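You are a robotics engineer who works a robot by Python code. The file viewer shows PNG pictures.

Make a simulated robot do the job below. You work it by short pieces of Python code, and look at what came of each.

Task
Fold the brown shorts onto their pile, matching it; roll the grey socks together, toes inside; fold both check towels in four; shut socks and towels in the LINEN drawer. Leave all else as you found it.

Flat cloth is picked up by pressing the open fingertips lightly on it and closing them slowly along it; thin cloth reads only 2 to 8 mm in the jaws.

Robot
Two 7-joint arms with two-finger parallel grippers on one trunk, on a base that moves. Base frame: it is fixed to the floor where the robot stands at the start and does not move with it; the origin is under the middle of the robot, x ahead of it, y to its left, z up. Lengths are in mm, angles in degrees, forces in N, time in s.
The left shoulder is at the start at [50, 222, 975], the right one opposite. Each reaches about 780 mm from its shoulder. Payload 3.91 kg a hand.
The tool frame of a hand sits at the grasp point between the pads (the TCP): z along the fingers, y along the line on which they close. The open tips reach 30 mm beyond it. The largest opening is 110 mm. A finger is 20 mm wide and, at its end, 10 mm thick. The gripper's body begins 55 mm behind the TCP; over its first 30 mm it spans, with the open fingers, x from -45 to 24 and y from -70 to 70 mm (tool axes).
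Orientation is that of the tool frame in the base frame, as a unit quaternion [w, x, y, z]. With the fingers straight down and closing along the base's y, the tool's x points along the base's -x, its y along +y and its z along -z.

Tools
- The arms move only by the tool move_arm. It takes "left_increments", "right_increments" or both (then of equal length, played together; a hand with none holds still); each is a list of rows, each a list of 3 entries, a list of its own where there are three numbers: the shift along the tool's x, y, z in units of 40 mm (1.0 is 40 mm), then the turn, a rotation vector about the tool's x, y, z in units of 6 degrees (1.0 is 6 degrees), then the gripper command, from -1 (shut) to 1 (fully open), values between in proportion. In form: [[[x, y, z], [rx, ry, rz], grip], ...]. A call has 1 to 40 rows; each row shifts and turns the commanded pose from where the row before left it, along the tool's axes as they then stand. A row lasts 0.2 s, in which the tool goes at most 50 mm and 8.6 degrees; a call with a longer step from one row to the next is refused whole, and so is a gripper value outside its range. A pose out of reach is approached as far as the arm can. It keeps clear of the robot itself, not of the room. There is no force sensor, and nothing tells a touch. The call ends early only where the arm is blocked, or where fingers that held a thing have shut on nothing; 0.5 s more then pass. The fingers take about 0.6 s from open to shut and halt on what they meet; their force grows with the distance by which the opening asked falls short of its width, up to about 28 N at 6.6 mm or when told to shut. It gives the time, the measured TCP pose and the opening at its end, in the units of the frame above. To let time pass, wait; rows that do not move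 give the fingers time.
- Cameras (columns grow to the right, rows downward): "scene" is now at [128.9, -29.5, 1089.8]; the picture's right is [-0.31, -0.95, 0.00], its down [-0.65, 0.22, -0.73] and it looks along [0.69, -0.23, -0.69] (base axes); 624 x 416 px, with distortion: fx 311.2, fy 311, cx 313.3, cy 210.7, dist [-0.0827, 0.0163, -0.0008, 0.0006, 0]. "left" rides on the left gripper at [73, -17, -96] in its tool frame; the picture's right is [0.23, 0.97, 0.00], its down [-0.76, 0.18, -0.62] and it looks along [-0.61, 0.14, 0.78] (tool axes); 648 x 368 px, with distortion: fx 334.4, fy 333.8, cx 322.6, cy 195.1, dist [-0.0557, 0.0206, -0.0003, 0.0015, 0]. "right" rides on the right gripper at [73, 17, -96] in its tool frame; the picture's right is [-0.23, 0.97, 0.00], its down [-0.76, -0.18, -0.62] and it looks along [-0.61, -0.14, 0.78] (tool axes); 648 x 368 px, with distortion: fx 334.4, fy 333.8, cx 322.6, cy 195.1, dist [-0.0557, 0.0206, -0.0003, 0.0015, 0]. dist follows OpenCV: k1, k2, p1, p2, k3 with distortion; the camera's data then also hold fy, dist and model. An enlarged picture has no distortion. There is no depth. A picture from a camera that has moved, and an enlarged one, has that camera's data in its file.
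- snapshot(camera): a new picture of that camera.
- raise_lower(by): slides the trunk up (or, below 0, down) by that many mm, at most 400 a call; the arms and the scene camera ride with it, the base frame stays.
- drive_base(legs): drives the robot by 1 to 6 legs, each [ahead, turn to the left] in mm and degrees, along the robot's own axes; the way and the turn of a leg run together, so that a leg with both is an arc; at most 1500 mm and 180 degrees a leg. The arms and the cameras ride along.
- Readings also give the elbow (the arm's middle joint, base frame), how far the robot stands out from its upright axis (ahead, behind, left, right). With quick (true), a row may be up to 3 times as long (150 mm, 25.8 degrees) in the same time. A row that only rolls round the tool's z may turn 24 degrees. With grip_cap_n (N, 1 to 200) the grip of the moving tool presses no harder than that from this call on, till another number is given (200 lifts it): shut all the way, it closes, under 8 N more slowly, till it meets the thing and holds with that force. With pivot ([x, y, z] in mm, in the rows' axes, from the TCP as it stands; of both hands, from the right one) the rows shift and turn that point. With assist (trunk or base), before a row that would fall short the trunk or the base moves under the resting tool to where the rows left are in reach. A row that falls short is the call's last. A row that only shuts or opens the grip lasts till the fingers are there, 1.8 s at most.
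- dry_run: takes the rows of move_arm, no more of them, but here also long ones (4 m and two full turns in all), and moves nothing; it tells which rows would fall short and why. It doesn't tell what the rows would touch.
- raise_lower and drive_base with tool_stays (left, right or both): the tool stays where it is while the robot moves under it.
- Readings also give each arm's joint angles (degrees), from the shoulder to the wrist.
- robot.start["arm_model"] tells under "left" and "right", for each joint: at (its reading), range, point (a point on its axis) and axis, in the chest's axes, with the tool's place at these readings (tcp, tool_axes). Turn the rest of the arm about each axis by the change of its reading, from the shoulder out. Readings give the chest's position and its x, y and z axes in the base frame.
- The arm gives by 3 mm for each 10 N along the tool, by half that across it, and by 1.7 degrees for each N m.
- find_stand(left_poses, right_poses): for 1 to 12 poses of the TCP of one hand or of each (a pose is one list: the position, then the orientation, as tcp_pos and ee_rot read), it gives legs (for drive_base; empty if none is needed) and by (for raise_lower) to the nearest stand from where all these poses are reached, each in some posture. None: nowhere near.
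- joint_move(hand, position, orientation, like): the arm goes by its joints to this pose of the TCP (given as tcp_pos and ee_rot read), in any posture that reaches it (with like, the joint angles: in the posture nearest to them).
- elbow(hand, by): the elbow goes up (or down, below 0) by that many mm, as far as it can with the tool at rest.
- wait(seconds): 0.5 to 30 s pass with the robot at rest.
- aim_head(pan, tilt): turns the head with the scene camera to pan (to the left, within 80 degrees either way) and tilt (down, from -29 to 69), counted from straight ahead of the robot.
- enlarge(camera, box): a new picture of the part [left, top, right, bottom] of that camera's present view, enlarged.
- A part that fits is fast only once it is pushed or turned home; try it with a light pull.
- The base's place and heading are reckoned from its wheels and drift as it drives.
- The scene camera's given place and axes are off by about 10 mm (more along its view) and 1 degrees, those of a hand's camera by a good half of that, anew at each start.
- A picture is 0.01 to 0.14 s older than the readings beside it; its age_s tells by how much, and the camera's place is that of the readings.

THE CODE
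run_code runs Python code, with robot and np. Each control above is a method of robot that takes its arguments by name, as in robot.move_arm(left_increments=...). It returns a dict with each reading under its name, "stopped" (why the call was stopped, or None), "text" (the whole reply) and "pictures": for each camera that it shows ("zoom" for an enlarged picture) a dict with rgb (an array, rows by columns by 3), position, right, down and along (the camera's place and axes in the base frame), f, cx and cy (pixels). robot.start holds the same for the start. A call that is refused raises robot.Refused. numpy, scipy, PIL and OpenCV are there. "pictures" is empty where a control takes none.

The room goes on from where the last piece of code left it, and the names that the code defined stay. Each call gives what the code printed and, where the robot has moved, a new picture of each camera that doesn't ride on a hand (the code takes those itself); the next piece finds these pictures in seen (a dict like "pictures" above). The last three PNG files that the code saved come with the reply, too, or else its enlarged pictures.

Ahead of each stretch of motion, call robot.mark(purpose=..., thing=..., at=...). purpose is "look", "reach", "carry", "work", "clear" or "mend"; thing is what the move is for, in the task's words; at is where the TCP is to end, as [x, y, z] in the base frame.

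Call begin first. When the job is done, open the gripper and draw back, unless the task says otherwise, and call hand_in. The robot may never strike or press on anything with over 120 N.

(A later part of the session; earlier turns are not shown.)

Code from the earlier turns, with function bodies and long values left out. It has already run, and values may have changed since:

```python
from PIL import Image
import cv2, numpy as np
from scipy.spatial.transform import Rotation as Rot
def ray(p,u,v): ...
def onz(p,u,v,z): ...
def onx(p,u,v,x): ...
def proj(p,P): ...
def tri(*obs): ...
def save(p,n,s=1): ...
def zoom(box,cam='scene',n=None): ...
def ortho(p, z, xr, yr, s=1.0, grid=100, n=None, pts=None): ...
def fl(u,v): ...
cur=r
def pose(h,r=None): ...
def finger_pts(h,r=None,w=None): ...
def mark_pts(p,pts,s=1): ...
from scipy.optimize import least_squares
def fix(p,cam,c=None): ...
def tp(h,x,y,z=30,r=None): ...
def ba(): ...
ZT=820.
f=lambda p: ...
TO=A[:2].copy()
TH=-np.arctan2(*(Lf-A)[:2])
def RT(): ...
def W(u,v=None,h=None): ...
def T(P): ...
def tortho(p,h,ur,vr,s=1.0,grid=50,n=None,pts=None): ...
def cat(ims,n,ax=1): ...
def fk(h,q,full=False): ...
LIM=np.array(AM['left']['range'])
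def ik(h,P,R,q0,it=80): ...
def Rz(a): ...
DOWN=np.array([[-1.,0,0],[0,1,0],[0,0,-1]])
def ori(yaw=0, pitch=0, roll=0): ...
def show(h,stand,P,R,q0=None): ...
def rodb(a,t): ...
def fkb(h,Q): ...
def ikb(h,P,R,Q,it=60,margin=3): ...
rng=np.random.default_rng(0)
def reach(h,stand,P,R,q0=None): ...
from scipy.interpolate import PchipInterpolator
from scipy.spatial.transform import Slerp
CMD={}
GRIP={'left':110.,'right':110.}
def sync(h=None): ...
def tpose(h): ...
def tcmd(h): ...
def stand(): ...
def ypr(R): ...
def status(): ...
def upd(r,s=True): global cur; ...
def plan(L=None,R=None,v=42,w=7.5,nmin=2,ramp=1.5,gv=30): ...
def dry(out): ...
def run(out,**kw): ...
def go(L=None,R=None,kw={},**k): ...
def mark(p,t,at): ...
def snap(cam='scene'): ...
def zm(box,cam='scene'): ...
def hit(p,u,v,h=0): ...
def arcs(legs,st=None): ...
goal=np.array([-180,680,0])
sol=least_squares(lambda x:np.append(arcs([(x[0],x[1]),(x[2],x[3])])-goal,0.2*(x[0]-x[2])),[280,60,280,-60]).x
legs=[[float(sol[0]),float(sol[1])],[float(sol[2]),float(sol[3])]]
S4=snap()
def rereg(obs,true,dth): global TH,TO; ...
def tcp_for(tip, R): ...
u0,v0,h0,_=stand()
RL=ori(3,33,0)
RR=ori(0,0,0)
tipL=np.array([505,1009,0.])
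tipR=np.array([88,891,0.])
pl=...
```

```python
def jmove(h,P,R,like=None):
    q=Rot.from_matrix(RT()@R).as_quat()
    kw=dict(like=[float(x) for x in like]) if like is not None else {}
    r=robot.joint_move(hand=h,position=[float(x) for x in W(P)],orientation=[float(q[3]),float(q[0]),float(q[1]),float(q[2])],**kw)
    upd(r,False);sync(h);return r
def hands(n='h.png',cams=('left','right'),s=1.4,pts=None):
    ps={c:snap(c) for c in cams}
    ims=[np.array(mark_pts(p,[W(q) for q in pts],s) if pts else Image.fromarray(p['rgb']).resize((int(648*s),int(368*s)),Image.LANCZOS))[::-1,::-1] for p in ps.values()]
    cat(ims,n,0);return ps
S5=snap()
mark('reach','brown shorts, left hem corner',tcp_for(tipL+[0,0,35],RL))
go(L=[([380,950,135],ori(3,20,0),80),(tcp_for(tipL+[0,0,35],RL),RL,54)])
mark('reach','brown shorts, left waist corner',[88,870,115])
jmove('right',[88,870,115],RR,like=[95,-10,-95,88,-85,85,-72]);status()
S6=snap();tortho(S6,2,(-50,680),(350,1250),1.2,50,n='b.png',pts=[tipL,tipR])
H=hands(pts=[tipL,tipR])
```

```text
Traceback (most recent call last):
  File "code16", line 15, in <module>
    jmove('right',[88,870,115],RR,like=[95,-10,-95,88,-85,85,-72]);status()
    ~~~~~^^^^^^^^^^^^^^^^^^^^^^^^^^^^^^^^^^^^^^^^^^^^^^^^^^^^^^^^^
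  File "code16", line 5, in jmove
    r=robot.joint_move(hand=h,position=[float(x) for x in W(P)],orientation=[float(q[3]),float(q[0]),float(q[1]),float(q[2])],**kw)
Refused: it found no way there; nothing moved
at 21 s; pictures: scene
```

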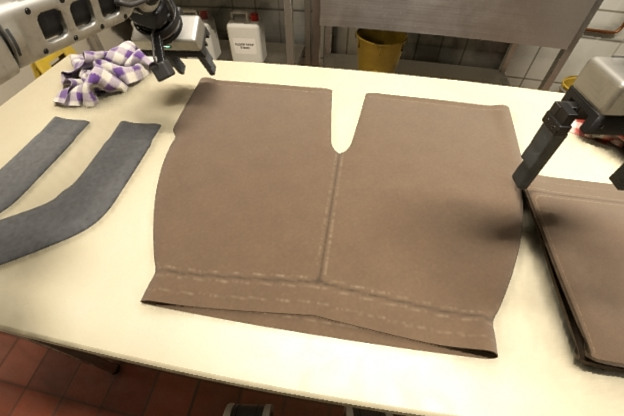

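```python
status()
def chestT():
    st=stand();return Rz(st[2]),np.array([st[0],st[1],st[3]-ZT])
def jpath(h,q0,q1,n=21):
    M,o=chestT();Q=np.linspace(q0,q1,n);p,r,pts,ax=fkb(h,Q);return p@M.T+o,M@r,pts@M.T+o
q0=np.array(cur['right_joint angles'])
for tgt in([88,870,115],[140,700,130],[180,600,140],[230,500,135]):
    q,e,a,pts=reach('right',stand(),tgt,RR,[85,30,-90,100,-85,85,-90])
    p,r,_=jpath('right',q0,q);d=(p[-1]-p[0]);d/=np.linalg.norm(d);dev=np.linalg.norm(np.cross(p-p[0],d),axis=1).max()
    print(tgt,np.round(q),round(e),'dev',round(dev),'min h',p[:,2].min().round(),'max',p[:,2].max().round())
# self motion at the present pose
M,o=chestT();P,R=tpose('right');Q=rng.uniform(LIM[:,0],LIM[:,1],(300,7));Q,e,a,pts=ikb('right',M.T@(P-o),M.T@R,Q,100)
ok=(e<1)&(a<.5);el=pts[ok,3]@M.T+o
for q,x in sorted(zip(np.round(Q[ok]).tolist(),np.round(el).tolist()),key=lambda t:t[1][2])[::5]:print(q,x)
```

```text
t 21.1 stand [-177.5, 678.9, 8.8, 1065.4] stopped: None
  left [ 496.1 1009.    64.2] ypr [ 2.8 33.1  0. ] w 53.5 cmd-meas [ 0.1 -0.5  0.9] q [  89.   22.  -94.   41.  -96.   54. -163.] el [ 106.2 1039.   241. ]
  right [231.5 441.9 132.3] ypr [ 8.8 -0.   0. ] w 109.9 cmd-meas [0.1 0.  0.5] q [ -20.  132.   18.  119.  -57.   66. -144.] el [ 29.2 266.1 430. ]
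[88, 870, 115] [108. -13. -94.  89. -72.  83. -71.] 0 dev 93 min h 86.0 max 147.0
[140, 700, 130] [111.  22. -95. 117. -71.  84. -78.] 0 dev 29 min h 104.0 max 140.0
[180, 600, 140] [112.  43. -97. 123. -72.  89. -93.] 0 dev 40 min h 108.0 max 142.0
[230, 500, 135] [ 108.   60.  -96.  118.  -77.   95. -113.] 0 dev 37 min h 100.0 max 146.0
[99.0, 70.0, -84.0, 118.0, 99.0, -101.0, 49.0] [63.0, 214.0, 265.0]
[110.0, 70.0, -97.0, 118.0, 101.0, -97.0, 48.0] [59.0, 214.0, 283.0]
[110.0, 70.0, -97.0, 118.0, 101.0, -97.0, 48.0] [59.0, 214.0, 283.0]
[110.0, 70.0, -98.0, 118.0, -79.0, 97.0, -132.0] [59.0, 214.0, 284.0]
[110.0, 70.0, -98.0, 118.0, -79.0, 97.0, -132.0] [59.0, 214.0, 284.0]
[110.0, 70.0, -98.0, 118.0, 101.0, -97.0, 48.0] [59.0, 214.0, 284.0]
[111.0, 70.0, -99.0, 118.0, -78.0, 97.0, -132.0] [58.0, 214.0, 285.0]
[111.0, 70.0, -99.0, 118.0, -78.0, 97.0, -132.0] [58.0, 214.0, 286.0]
[112.0, 70.0, -100.0, 118.0, 102.0, -96.0, 48.0] [58.0, 214.0, 287.0]
[113.0, 70.0, -101.0, 118.0, -78.0, 96.0, -132.0] [58.0, 214.0, 288.0]
[113.0, 70.0, -101.0, 118.0, -78.0, 96.0, -132.0] [58.0, 214.0, 288.0]
[113.0, 70.0, -101.0, 118.0, 102.0, -96.0, 48.0] [58.0, 214.0, 289.0]
[113.0, 70.0, -101.0, 118.0, 102.0, -96.0, 48.0] [58.0, 214.0, 289.0]
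[-32.0, 119.0, 36.0, 118.0, -68.0, 79.0, -137.0] [40.0, 231.0, 370.0]
[-31.0, 120.0, 34.0, 118.0, -67.0, 78.0, -138.0] [39.0, 233.0, 375.0]
[-30.0, 121.0, 34.0, 118.0, -67.0, 78.0, -138.0] [39.0, 234.0, 376.0]
[-30.0, 121.0, 34.0, 118.0, -67.0, 78.0, -138.0] [39.0, 234.0, 376.0]
[-30.0, 121.0, 34.0, 118.0, -67.0, 78.0, -138.0] [39.0, 234.0, 377.0]
[-29.0, 122.0, 32.0, 118.0, 114.0, -77.0, 42.0] [38.0, 236.0, 381.0]
[-29.0, 122.0, 31.0, 118.0, 114.0, -76.0, 41.0] [37.0, 237.0, 382.0]
[-29.0, 122.0, 32.0, 118.0, 114.0, -76.0, 41.0] [37.0, 237.0, 382.0]
[-29.0, 122.0, 31.0, 118.0, 114.0, -76.0, 41.0] [37.0, 237.0, 383.0]
[-29.0, 122.0, 31.0, 118.0, 114.0, -76.0, 41.0] [37.0, 237.0, 383.0]
at 21 s; pictures: none, as the robot has not moved
```

```python
for tgt,like in [([160,680,135],[111,25,-95,115,-72,85,-82]),([200,580,140],[111,45,-96,120,-73,90,-97]),([230,500,135],[108,60,-96,118,-77,95,-113])]:
    try:
        jmove('right',tgt,RR,like=like);print('ok',tgt);break
    except robot.Refused as e: print(tgt,e)
status()
pl=plan(R=[([105,840,100],RR,64),(tcp_for(tipR+[0,0,35],RR),RR,54)])
d=dry(pl);print(d['text'],[k for k in d])
```

```text
[160, 680, 135] it found no way there; nothing moved
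ok [200, 580, 140]
t 25.9 stand [-177.5, 678.9, 8.8, 1064.5] stopped: None
  left [ 495.9 1008.8   64.2] ypr [ 2.9 33.1  0. ] w 53.5 cmd-meas [ 0.3 -0.3  0.9] q [  89.   22.  -95.   42.  -96.   54. -163.] el [ 106.2 1039.   240. ]
  right [199.9 580.  140. ] ypr [ 0.1  0.1 -0.2] w 109.9 cmd-meas [0. 0. 0.] q [108.  46. -93. 121. -74.  93. -97.] el [144.5 298.3 312. ]
every row is in reach ['stopped', 'text', 'every row is in reach', 'pictures']
at 26 s; pictures: scene
```

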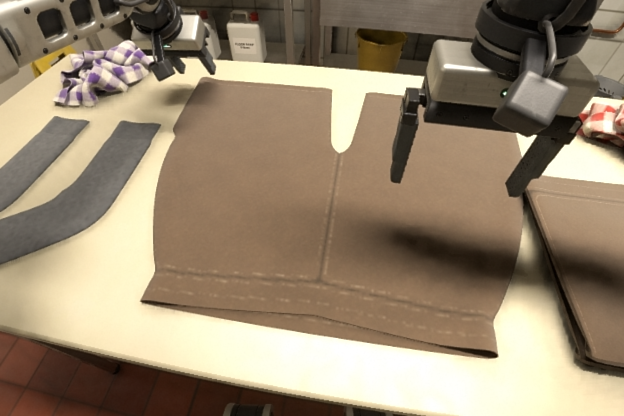

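```python
S5=snap();print([hit(S5,141,301,3),hit(S5,496,357,1),hit(S5,339,153,3)])
run(pl);status()
S6=snap();save(S6,'a.png',2)
H=hands(pts=[tipL,tipR,[60,907,2],[543,1027,3]],s=1.8)
```

```text
[array([ 60.8, 907.7,   3. ]), array([ 61.5, 509.7,   1. ]), array([347.7, 707.8,   3. ])]
t 28.7 stand [-177.5, 678.9, 8.8, 1065.0] stopped: None
  left [ 496.  1008.8   64. ] ypr [ 2.9 33.1  0. ] w 53.5 cmd-meas [ 0.2 -0.3  1.1] q [  89.   22.  -95.   42.  -96.   54. -163.] el [ 106.2 1039.   240. ]
  right [ 88.1 891.7  66.3] ypr [-0.  -0.1  0.2] w 53.1 cmd-meas [-0.1 -0.7 -1.3] q [101. -18. -97.  84. -78.  81. -71.] el [161.2 614.3 297. ]
at 29 s; pictures: scene, a.png, h.png
```

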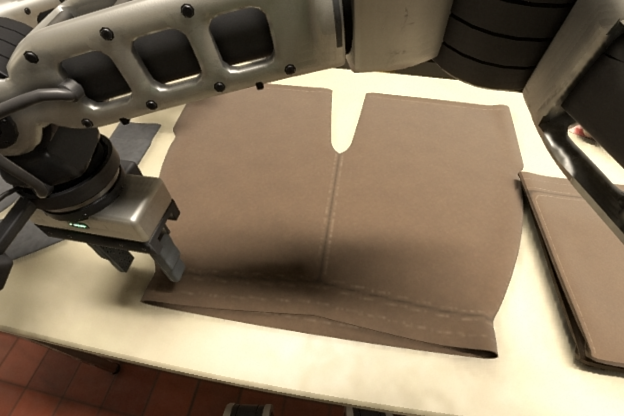

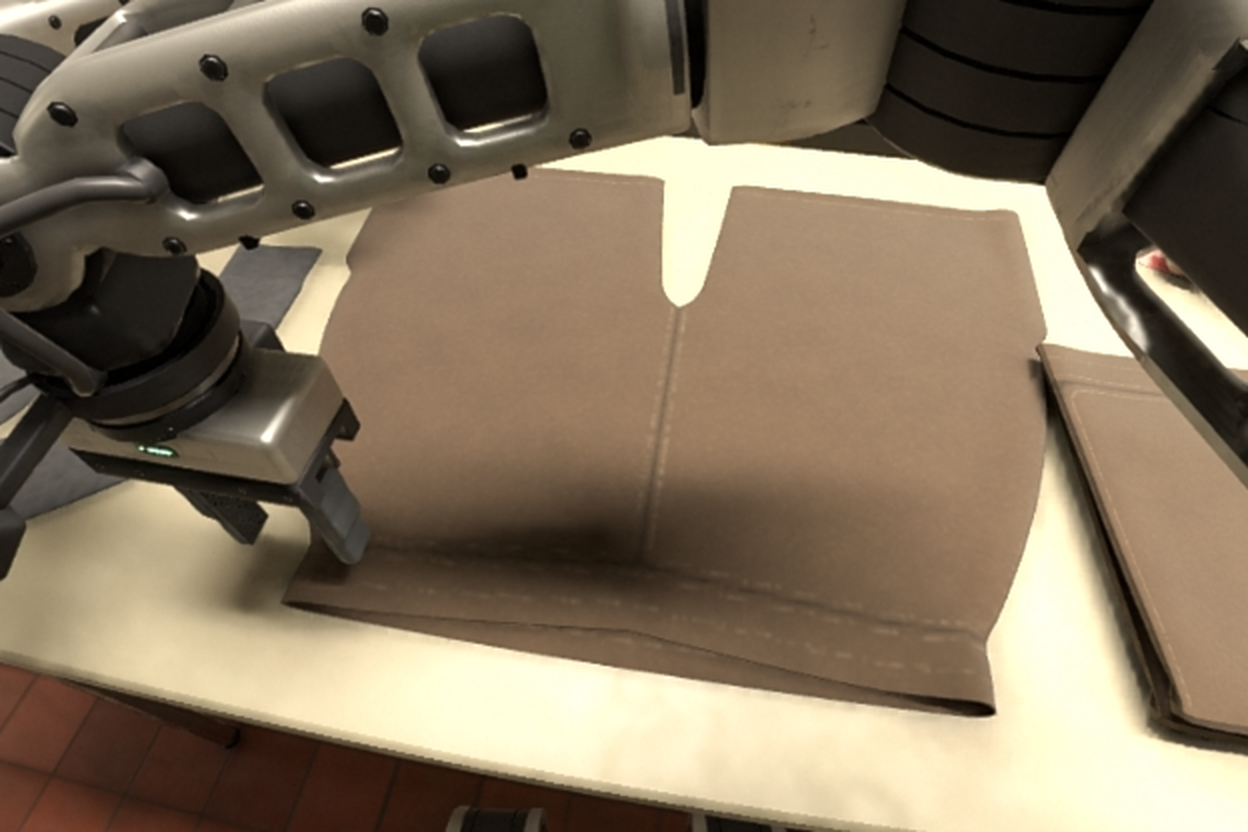

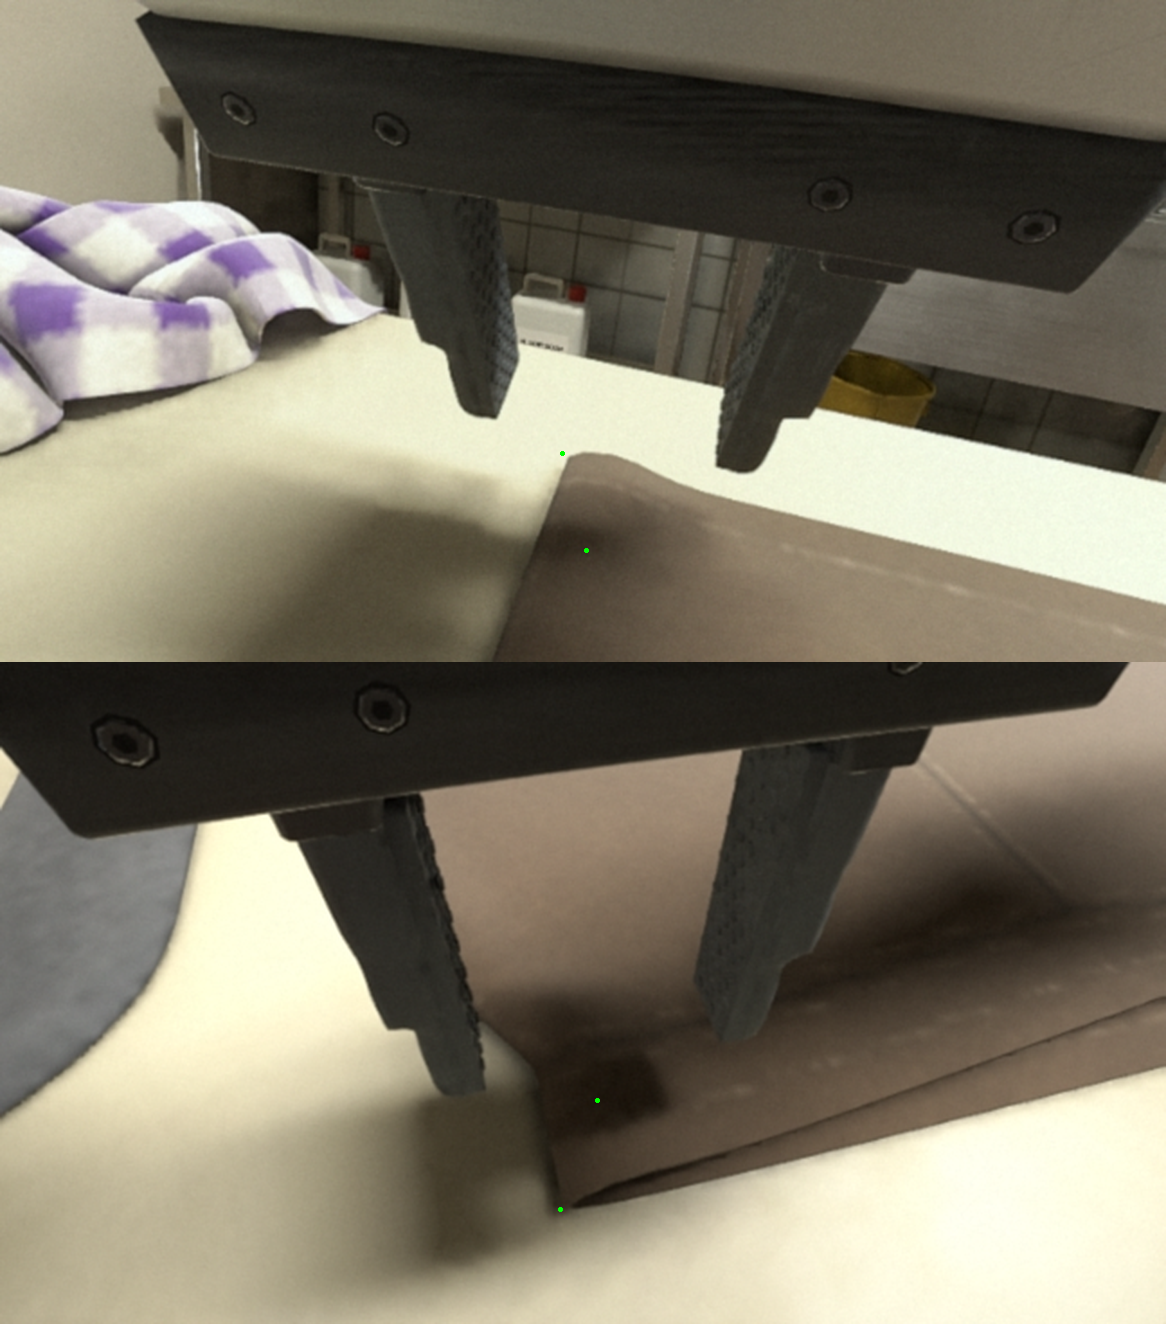

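```python
mark('reach','brown shorts, left side seam',tcp_for(tipL,RL))
go(L=[(tcp_for(tipL+[0,0,-1],RL),RL)],R=[(tcp_for(tipR+[-2,0,-1],RR),RR)],v=15);status()
H=hands(s=1.5)
```

```text
t 29.9 stand [-177.5, 678.9, 8.8, 1065.3] stopped: None
  left [ 495.9 1008.5   32.3] ypr [ 2.9 33.5 -0.2] w 53.5 cmd-meas [ 0.4  0.1 -3.2] q [  86.   21.  -95.   40.  -97.   51. -163.] el [ 106.6 1036.   224. ]
  right [ 86.1 891.3  33.1] ypr [-0.   0.1 -0.1] w 53.1 cmd-meas [-0.1 -0.3 -4.1] q [  98.  -18. -101.   84.  -81.   78.  -71.] el [161.4 619.4 281. ]
at 30 s; pictures: scene, h.png
```

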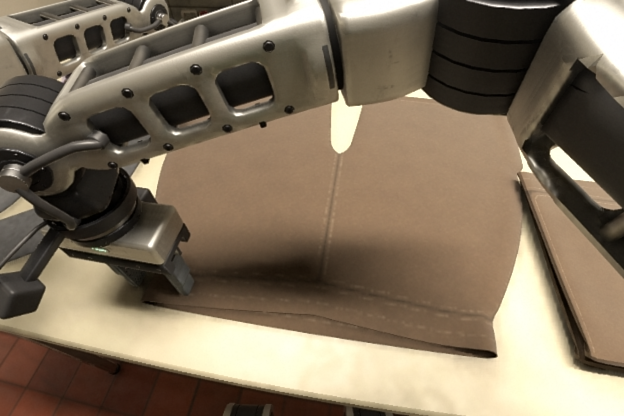

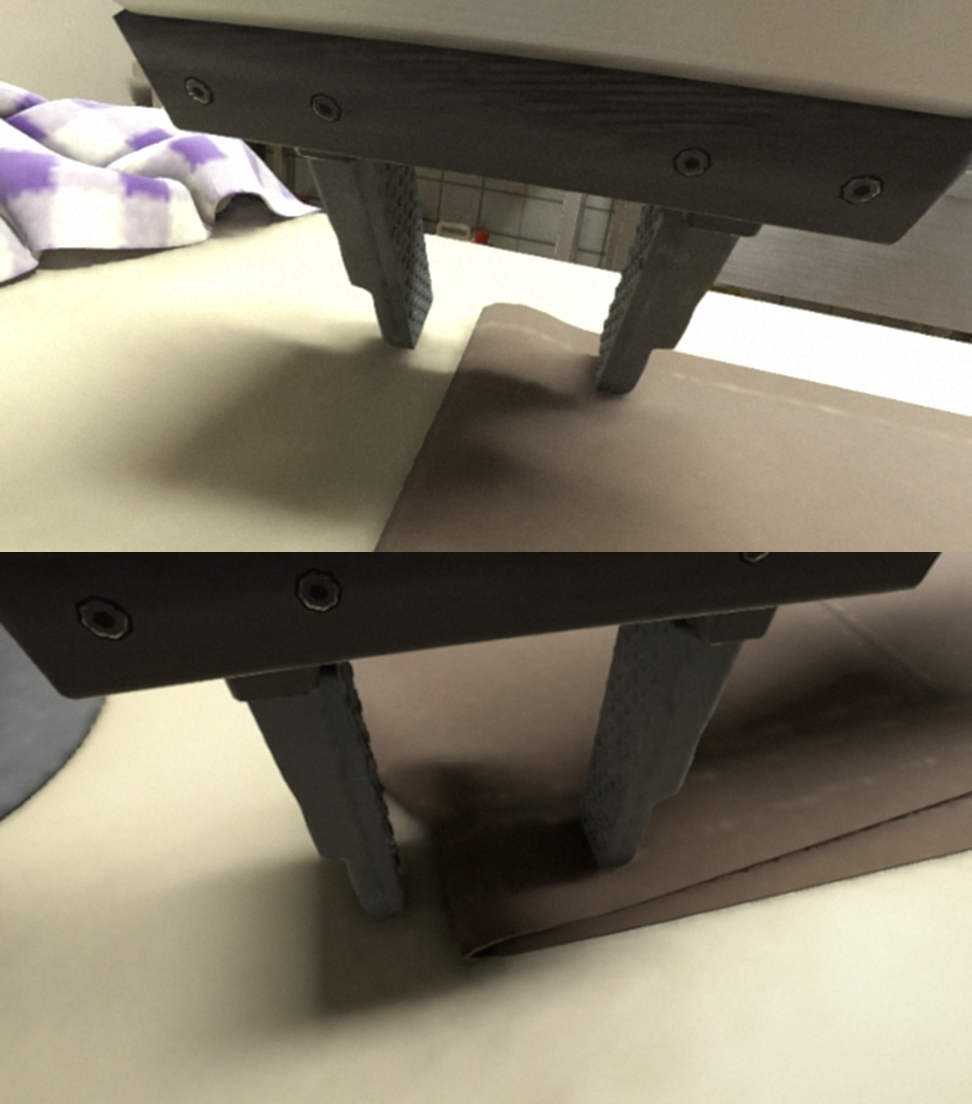

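```python
pl_,_=tcmd('left');pr_,_=tcmd('right')
go(L=[(pl_+[0,-8,1.5],None,0)],R=[(pr_+[0,-8,0.5],None,0)],gv=7,ramp=0.5);status()
H=hands(s=1.5)
```

```text
t 43.4 stand [-177.5, 678.9, 8.8, 1065.0] stopped: None
  left [ 496.4 1001.5   32.7] ypr [ 3.2 33.2  0.1] w 5.3 cmd-meas [-0.2 -0.9 -2.1] q [  86.   20.  -95.   41.  -97.   51. -161.] el [ 109.1 1033.4  225. ]
  right [ 86.2 884.5  33.5] ypr [-0.4 -0.   0.3] w 6.9 cmd-meas [-0.2 -1.5 -4. ] q [  98.  -17. -101.   86.  -81.   77.  -70.] el [165.6 612.  282. ]
at 43 s; pictures: scene, h.png
```

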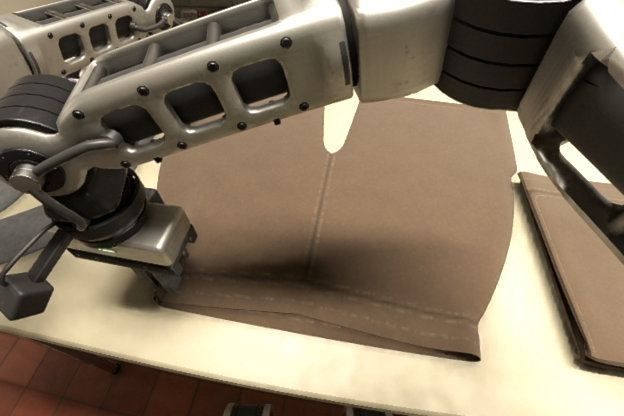

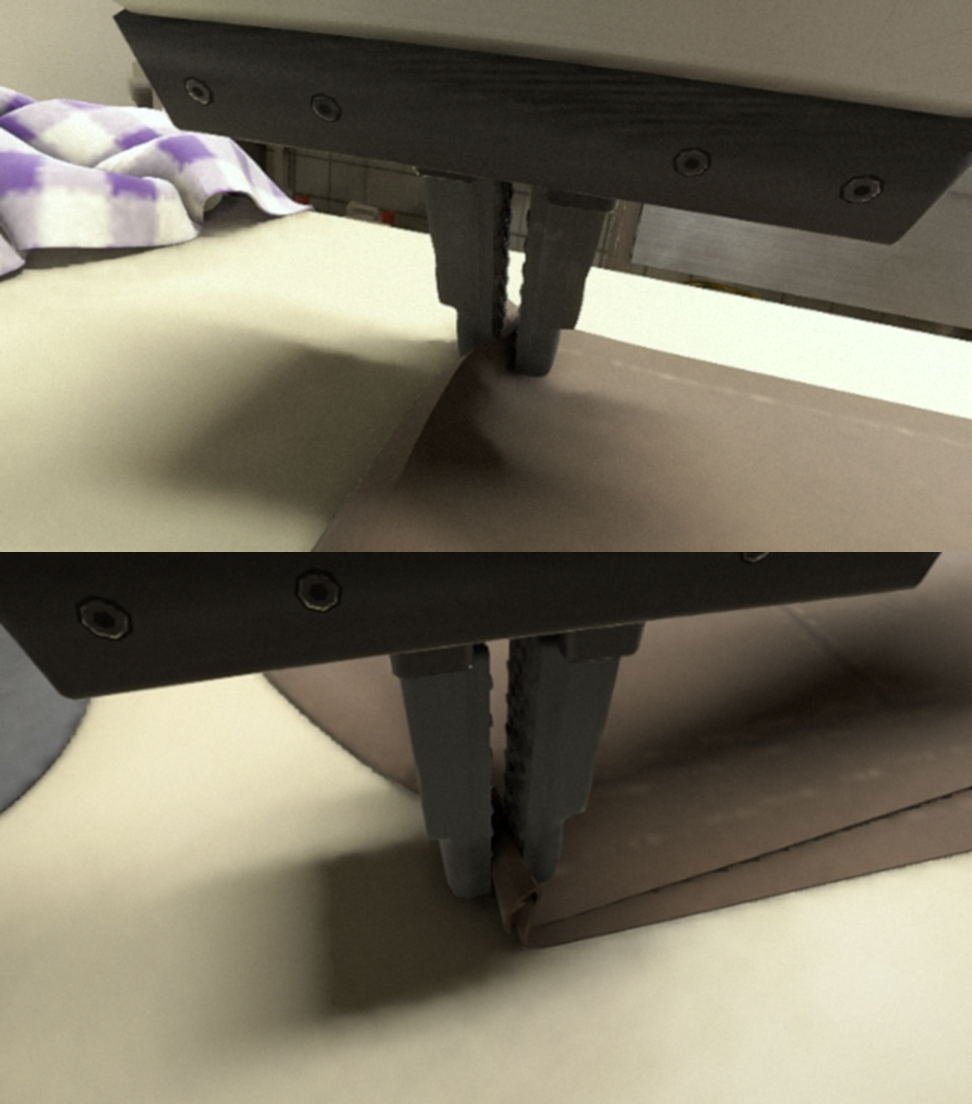

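```python
S7=snap();print('wr',hit(S7,480,361,1),'crotch',hit(S7,333,153,3),'hr',hit(S7,506,110,3))
def tipof(h):
    P,R=tpose(h);return P+30*R[:,2]
def at_tip(tip,R,g=None): return (np.array(tip,float)-30*R[:,2],R,g)
print(tipof('left'),tipof('right'))
c=722
Ls=[];Rs=[]
for a,pit,yw in[(12,33,2),(35,36,-2),(62,42,-6),(88,48,-10)]:
    ca,sa=np.cos(np.radians(a)),np.sin(np.radians(a))
    k=1-0.08*np.sin(np.radians(2*a))
    Ls.append(at_tip([508-8*sa,c+278*ca*k,5+235*sa*k],ori(yw,pit,0)))
    Rs.append(at_tip([88+8*sa,c+161*ca*k,3+135*sa*k],ori(0,0,a*0.22)))
pl=plan(L=Ls,R=Rs,v=34);d=dry(pl);print(d['text'])
if d.get('every row is in reach'):
    mark('work','brown shorts, leg onto leg',Ls[-1][0]);run(pl);status()
    S8=snap();save(S8,'a.png',2);H=hands(s=1.2)
```

```text
wr [ 55.1 527.2   1. ] crotch [346.7 717.4   3. ] hr [530.4 396.1   3. ]
[ 512.8 1002.4    7.6] [ 86.2 884.7   3.5]
every row is in reach
at 43 s; pictures: scene
```

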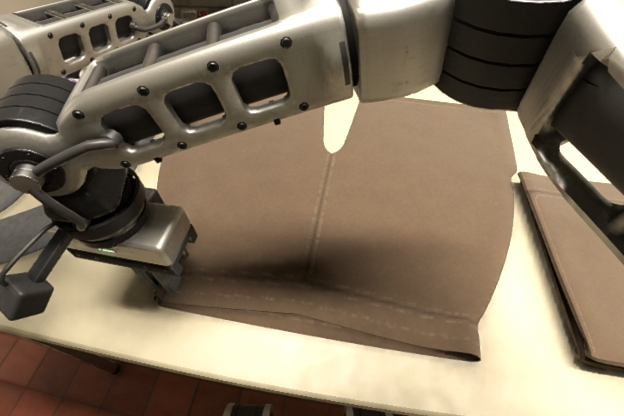

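```python
def okp(pl):
    t=dry(pl)['text']
    if not t.startswith('every row is in reach'): print('DRY:',t);return False
    return True
def cgo(L=None,R=None,kw={},**k):
    pl=plan(L,R,**k)
    if not okp(pl): raise RuntimeError('not in reach')
    return run(pl,**kw)
mark('work','brown shorts, leg onto leg',Ls[-1][0]);run(pl);status()
S8=snap();save(S8,'a.png',2);H=hands(s=1.2)
```

```text
t 46.5 stand [-177.5, 678.9, 8.8, 1065.0] stopped: None
  left [477.5 735.3 258.6] ypr [-9.9 48.1  0. ] w 2.3 cmd-meas [0.6 0.2 0. ] q [ 108.    3.  -93.   55. -103.   59. -140.] el [121.  943.1 337. ]
  right [ 96.3 717.7 166.6] ypr [-0.3 -0.3 19.4] w 6.6 cmd-meas [-0.3 -0.  -1.1] q [107.  29. -82. 130. -75.  74. -68.] el [181.8 379.5 326. ]
at 47 s; pictures: scene, a.png, h.png
```

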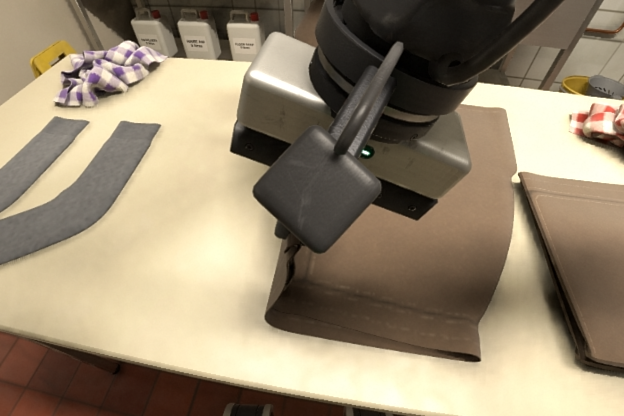

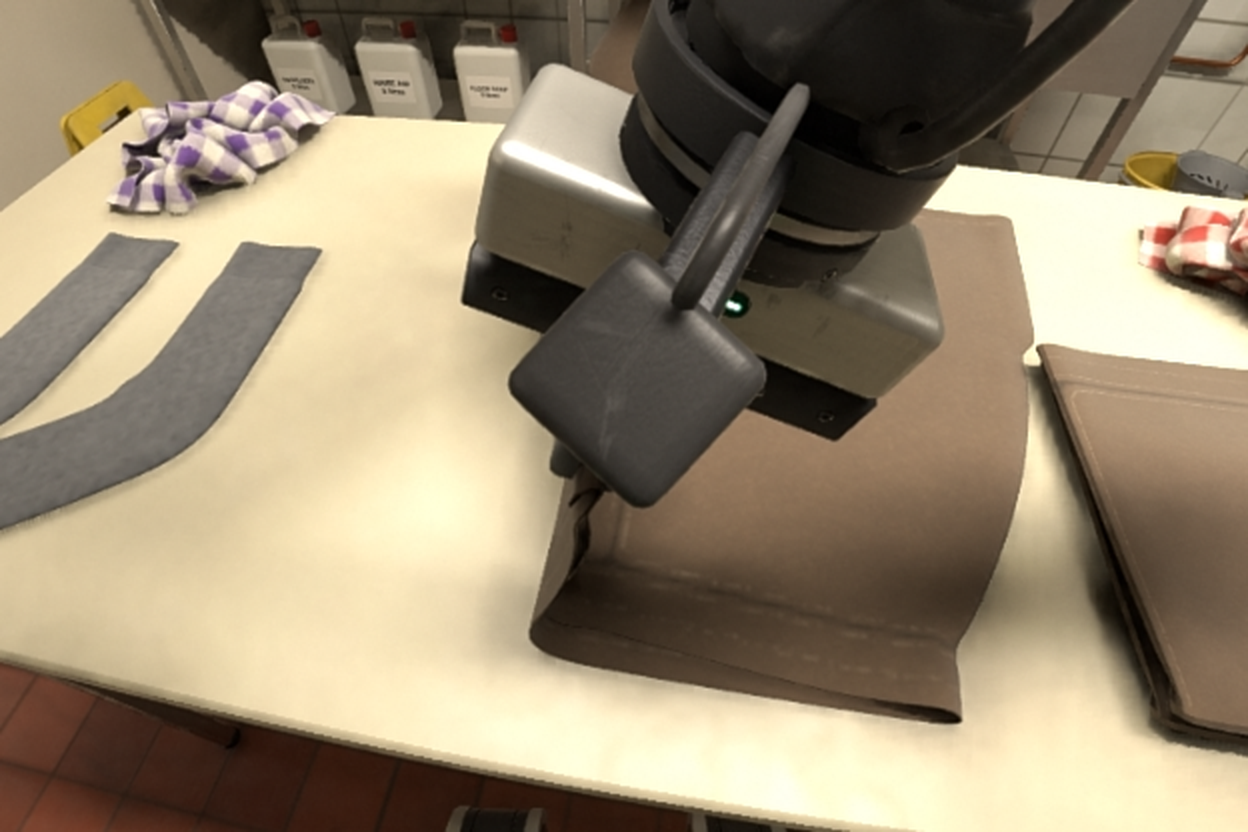

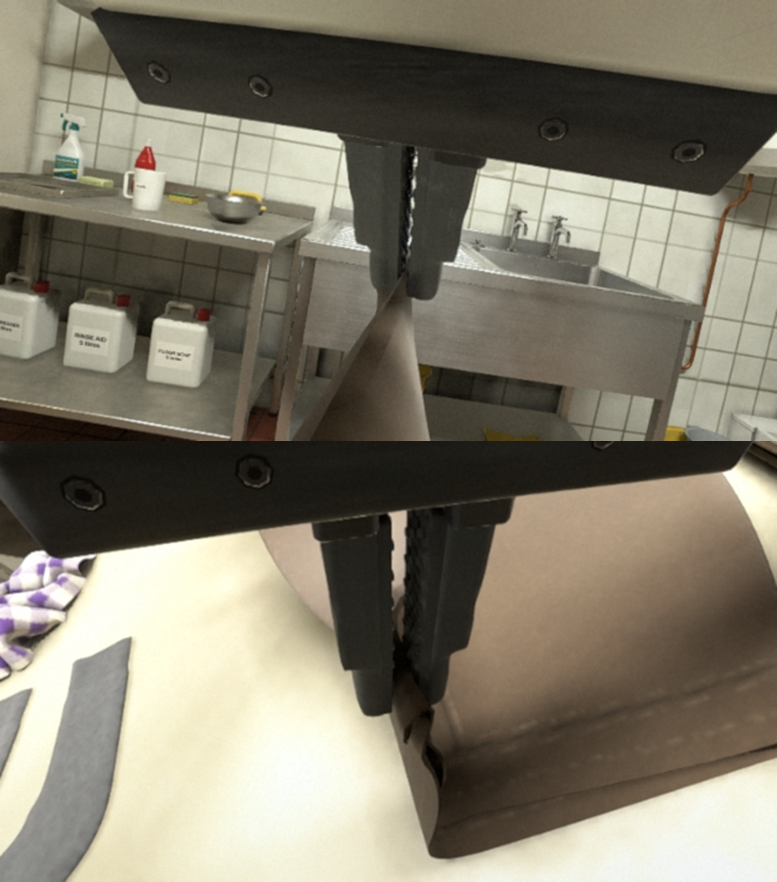

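```python
r=robot.drive_base(legs=[[0,-37]],tool_stays='both');upd(r,False);status();sync()
S9=snap();H=hands(s=1.2)
tortho(S9,2,(-50,680),(100,1000),1.2,50,n='b.png')
```

```text
t 54.2 stand [-174.3, 678.5, -28.4, 1064.6] stopped: None
  left [478.6 731.1 258.2] ypr [-10.4  48.   -0. ] w 2.3 cmd-meas [-0.5  4.4  0.4] q [ 119.   63. -100.  102. -114.   76. -122.] el [ 216.6 1008.6  316. ]
  right [ 97.  715.7 166.3] ypr [-0.4 -0.2 19.6] w 6.6 cmd-meas [-1.   2.  -0.8] q [104.  -7. -80. 102. -72.  75. -98.] el [ 37.3 370.8 317. ]
at 54 s; pictures: scene, h.png, b.png
```

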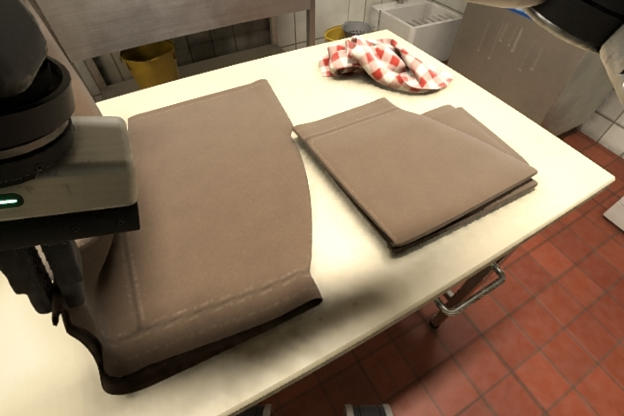

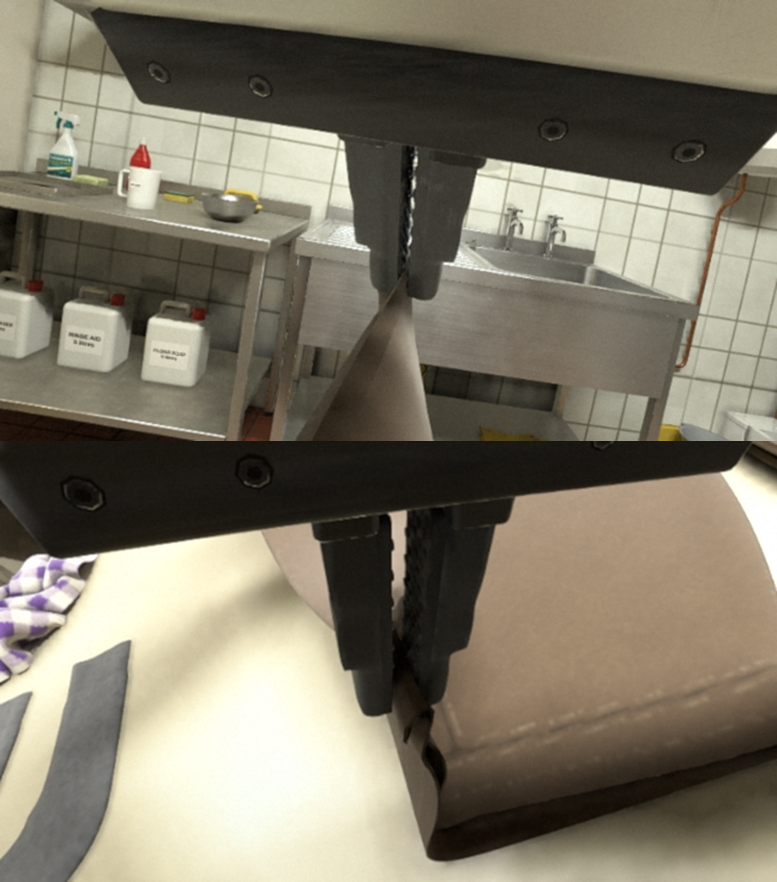

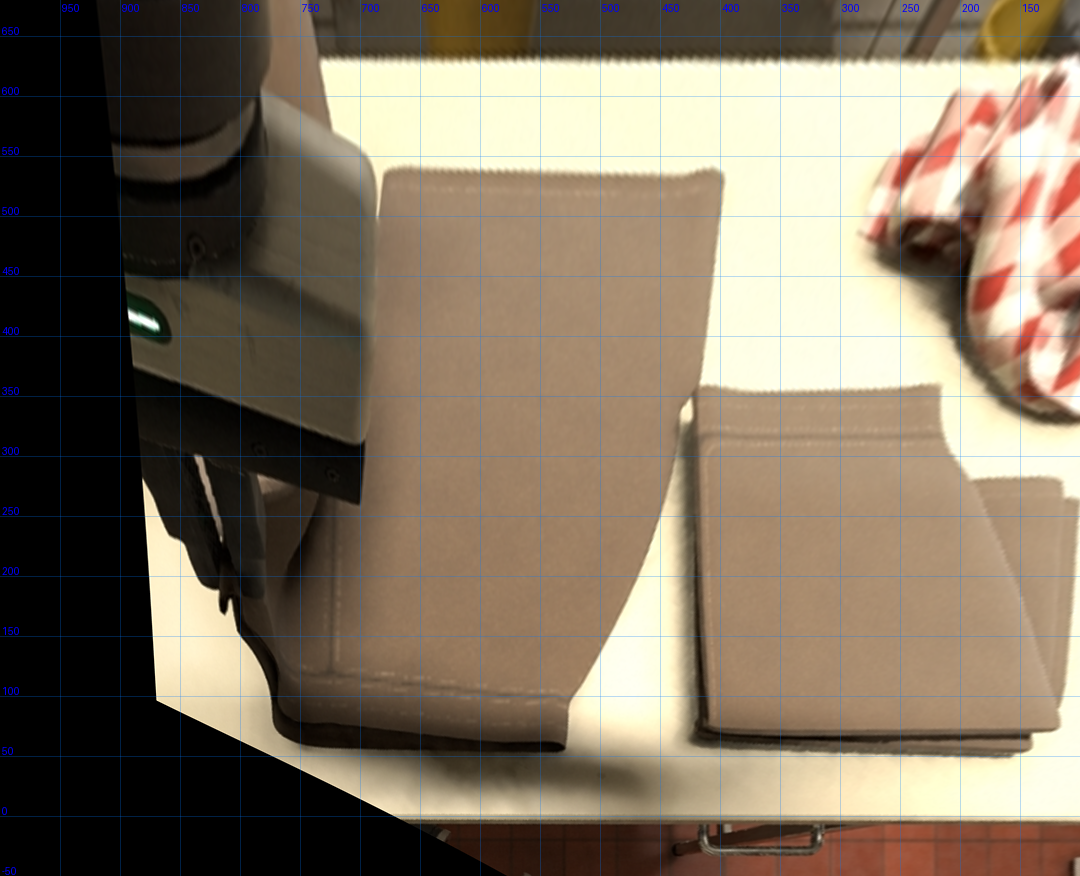

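```python
Ls=[at_tip([498,610,205],ori(-16,42,0)),at_tip([497,505,135],ori(-20,38,0)),at_tip([497,440,40],ori(-22,36,0))]
Rs=[at_tip([92,662,120],ori(0,0,28)),at_tip([86,608,80],ori(0,0,36)),at_tip([82,570,28],ori(0,0,42))]
mark('work','brown shorts, leg onto leg',Ls[-1][0]);cgo(L=Ls,R=Rs,v=32);status()
S10=snap();H=hands(s=1.5);save(S10,'a.png',2)
tortho(S10,6,(-50,680),(200,900),1.5,50,n='b.png')
```

```text
t 57.5 stand [-174.3, 678.5, -28.4, 1064.3] stopped: None
  left [480.3 446.9  64.5] ypr [-22.2  36.    0. ] w 2.3 cmd-meas [ 0.4 -0.3 -0.2] q [  92.   13. -101.   54. -112.   60. -123.] el [255.6 748.5 252. ]
  right [ 81.8 550.4  50.9] ypr [-0.3 -0.  41.7] w 6.6 cmd-meas [ 0.2 -0.4 -0.6] q [  74.   36.  -84.  121.  -76.   61. -132.] el [-102.   201.8  178. ]
at 58 s; pictures: scene, h.png, a.png, b.png
```

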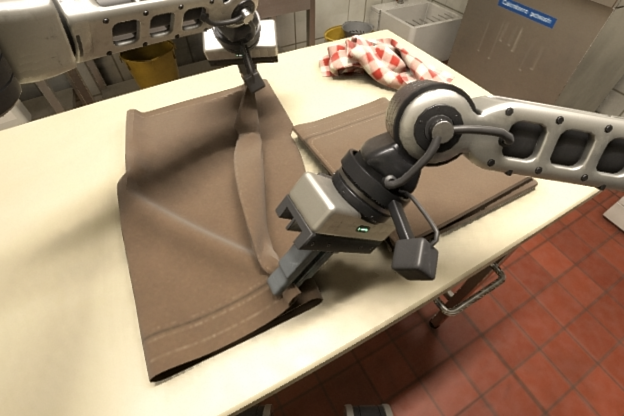

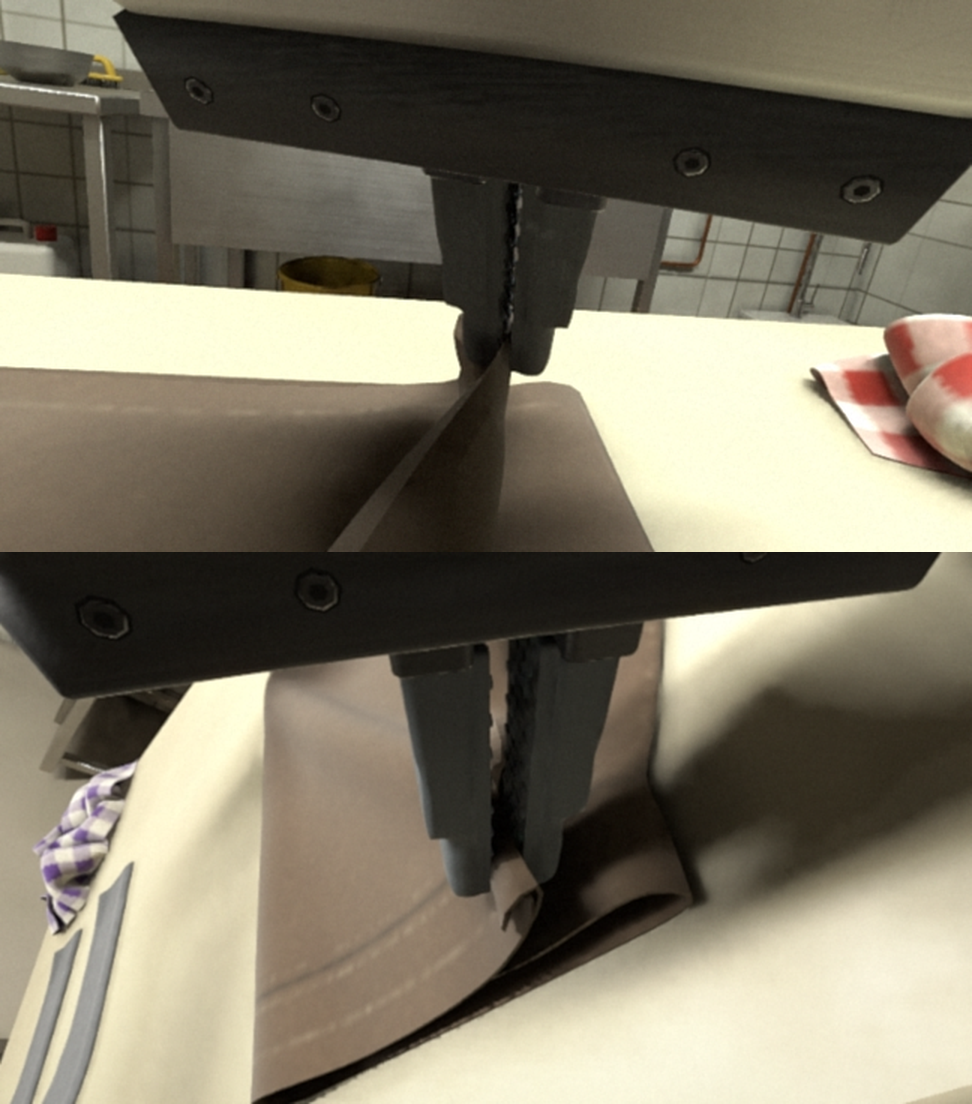

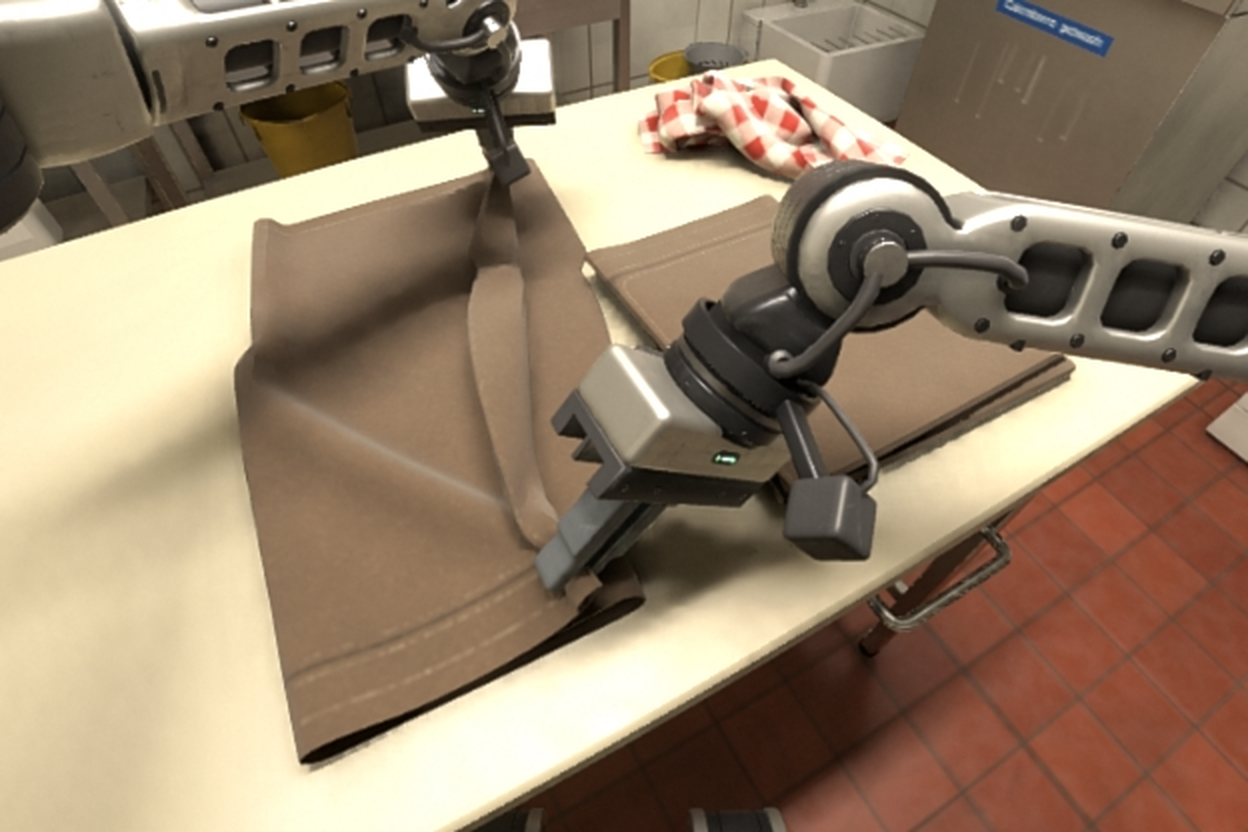

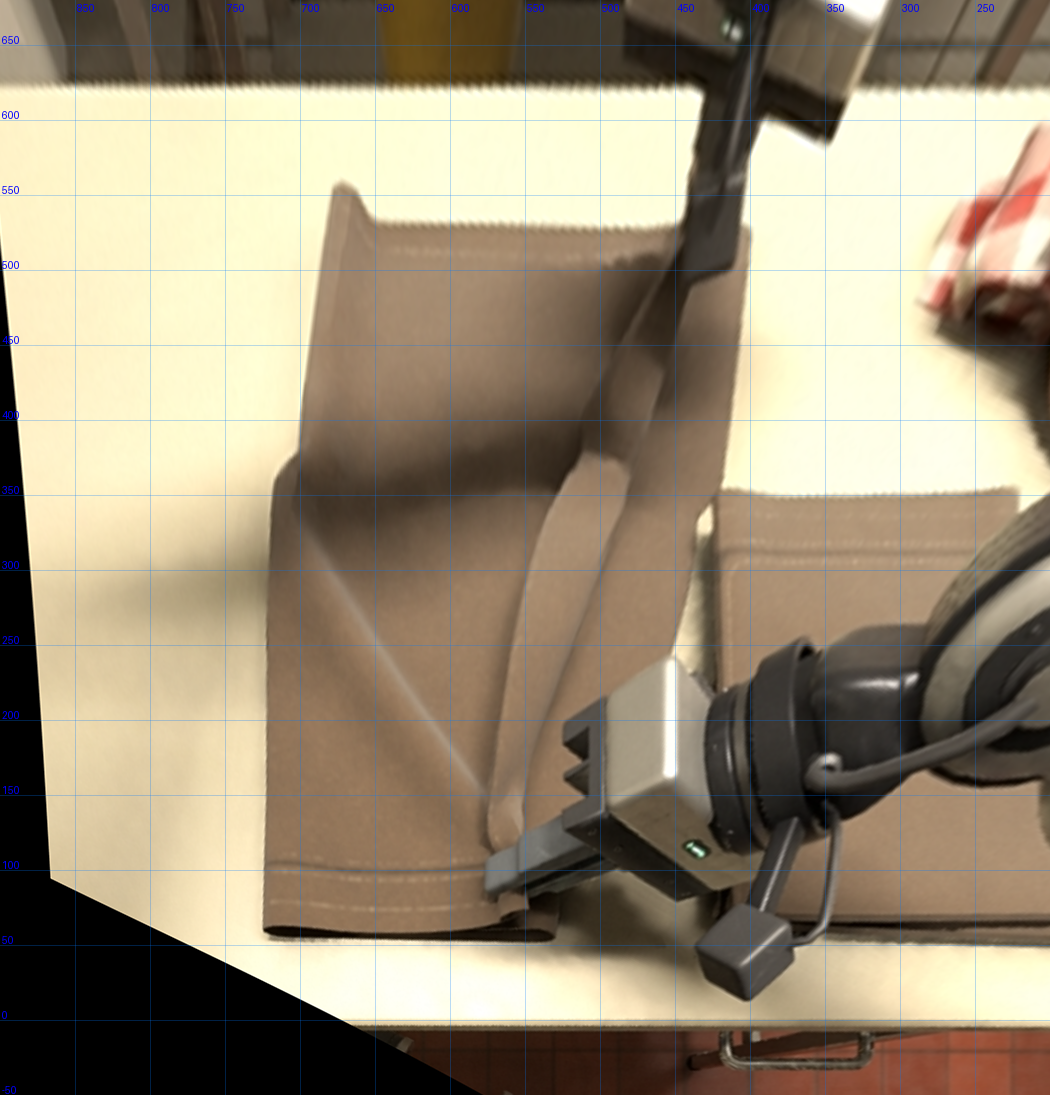

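```python
RLf=ori(-20,34,4);RRf=ori(0,0,45)
cgo(L=[at_tip([500,432,18],RLf)],R=[at_tip([81,562,22],RRf)],v=20,nmin=2)
mark('clear','brown shorts',[470,400,110])
cgo(L=[at_tip([500,428,17],RLf,30)],R=[at_tip([81,558,26],RRf,26)],v=20,nmin=2,ramp=.3)
cgo(L=[at_tip([498,395,17],ori(-22,38,0),30),at_tip([470,400,110],ori(-22,36,0),30)],R=[at_tip([81,522,28],ori(0,0,40),26),at_tip([70,470,130],ori(0,0,10),50)],v=30);status()
S11=snap();H=hands(s=1.2);save(S11,'a.png',2)
tortho(S11,6,(-50,680),(200,900),1.5,50,n='b.png')
```

```text
t 61.4 stand [-174.3, 678.5, -28.4, 1064.7] stopped: None
  left [453.3 406.7 134.6] ypr [-21.9  35.9   0. ] w 30.4 cmd-meas [ 0.4 -0.1 -0.3] q [  98.    5.  -98.   48. -108.   67. -125.] el [237.9 714.2 284.9]
  right [ 69.4 464.7 160.5] ypr [-0.2 -0.   9.9] w 50.8 cmd-meas [ 0.6  0.1 -1. ] q [ 100.   36.  -79.  120.  -69.   91. -121.] el [-95.8 200.8 293. ]
at 61 s; pictures: scene, h.png, a.png, b.png
```

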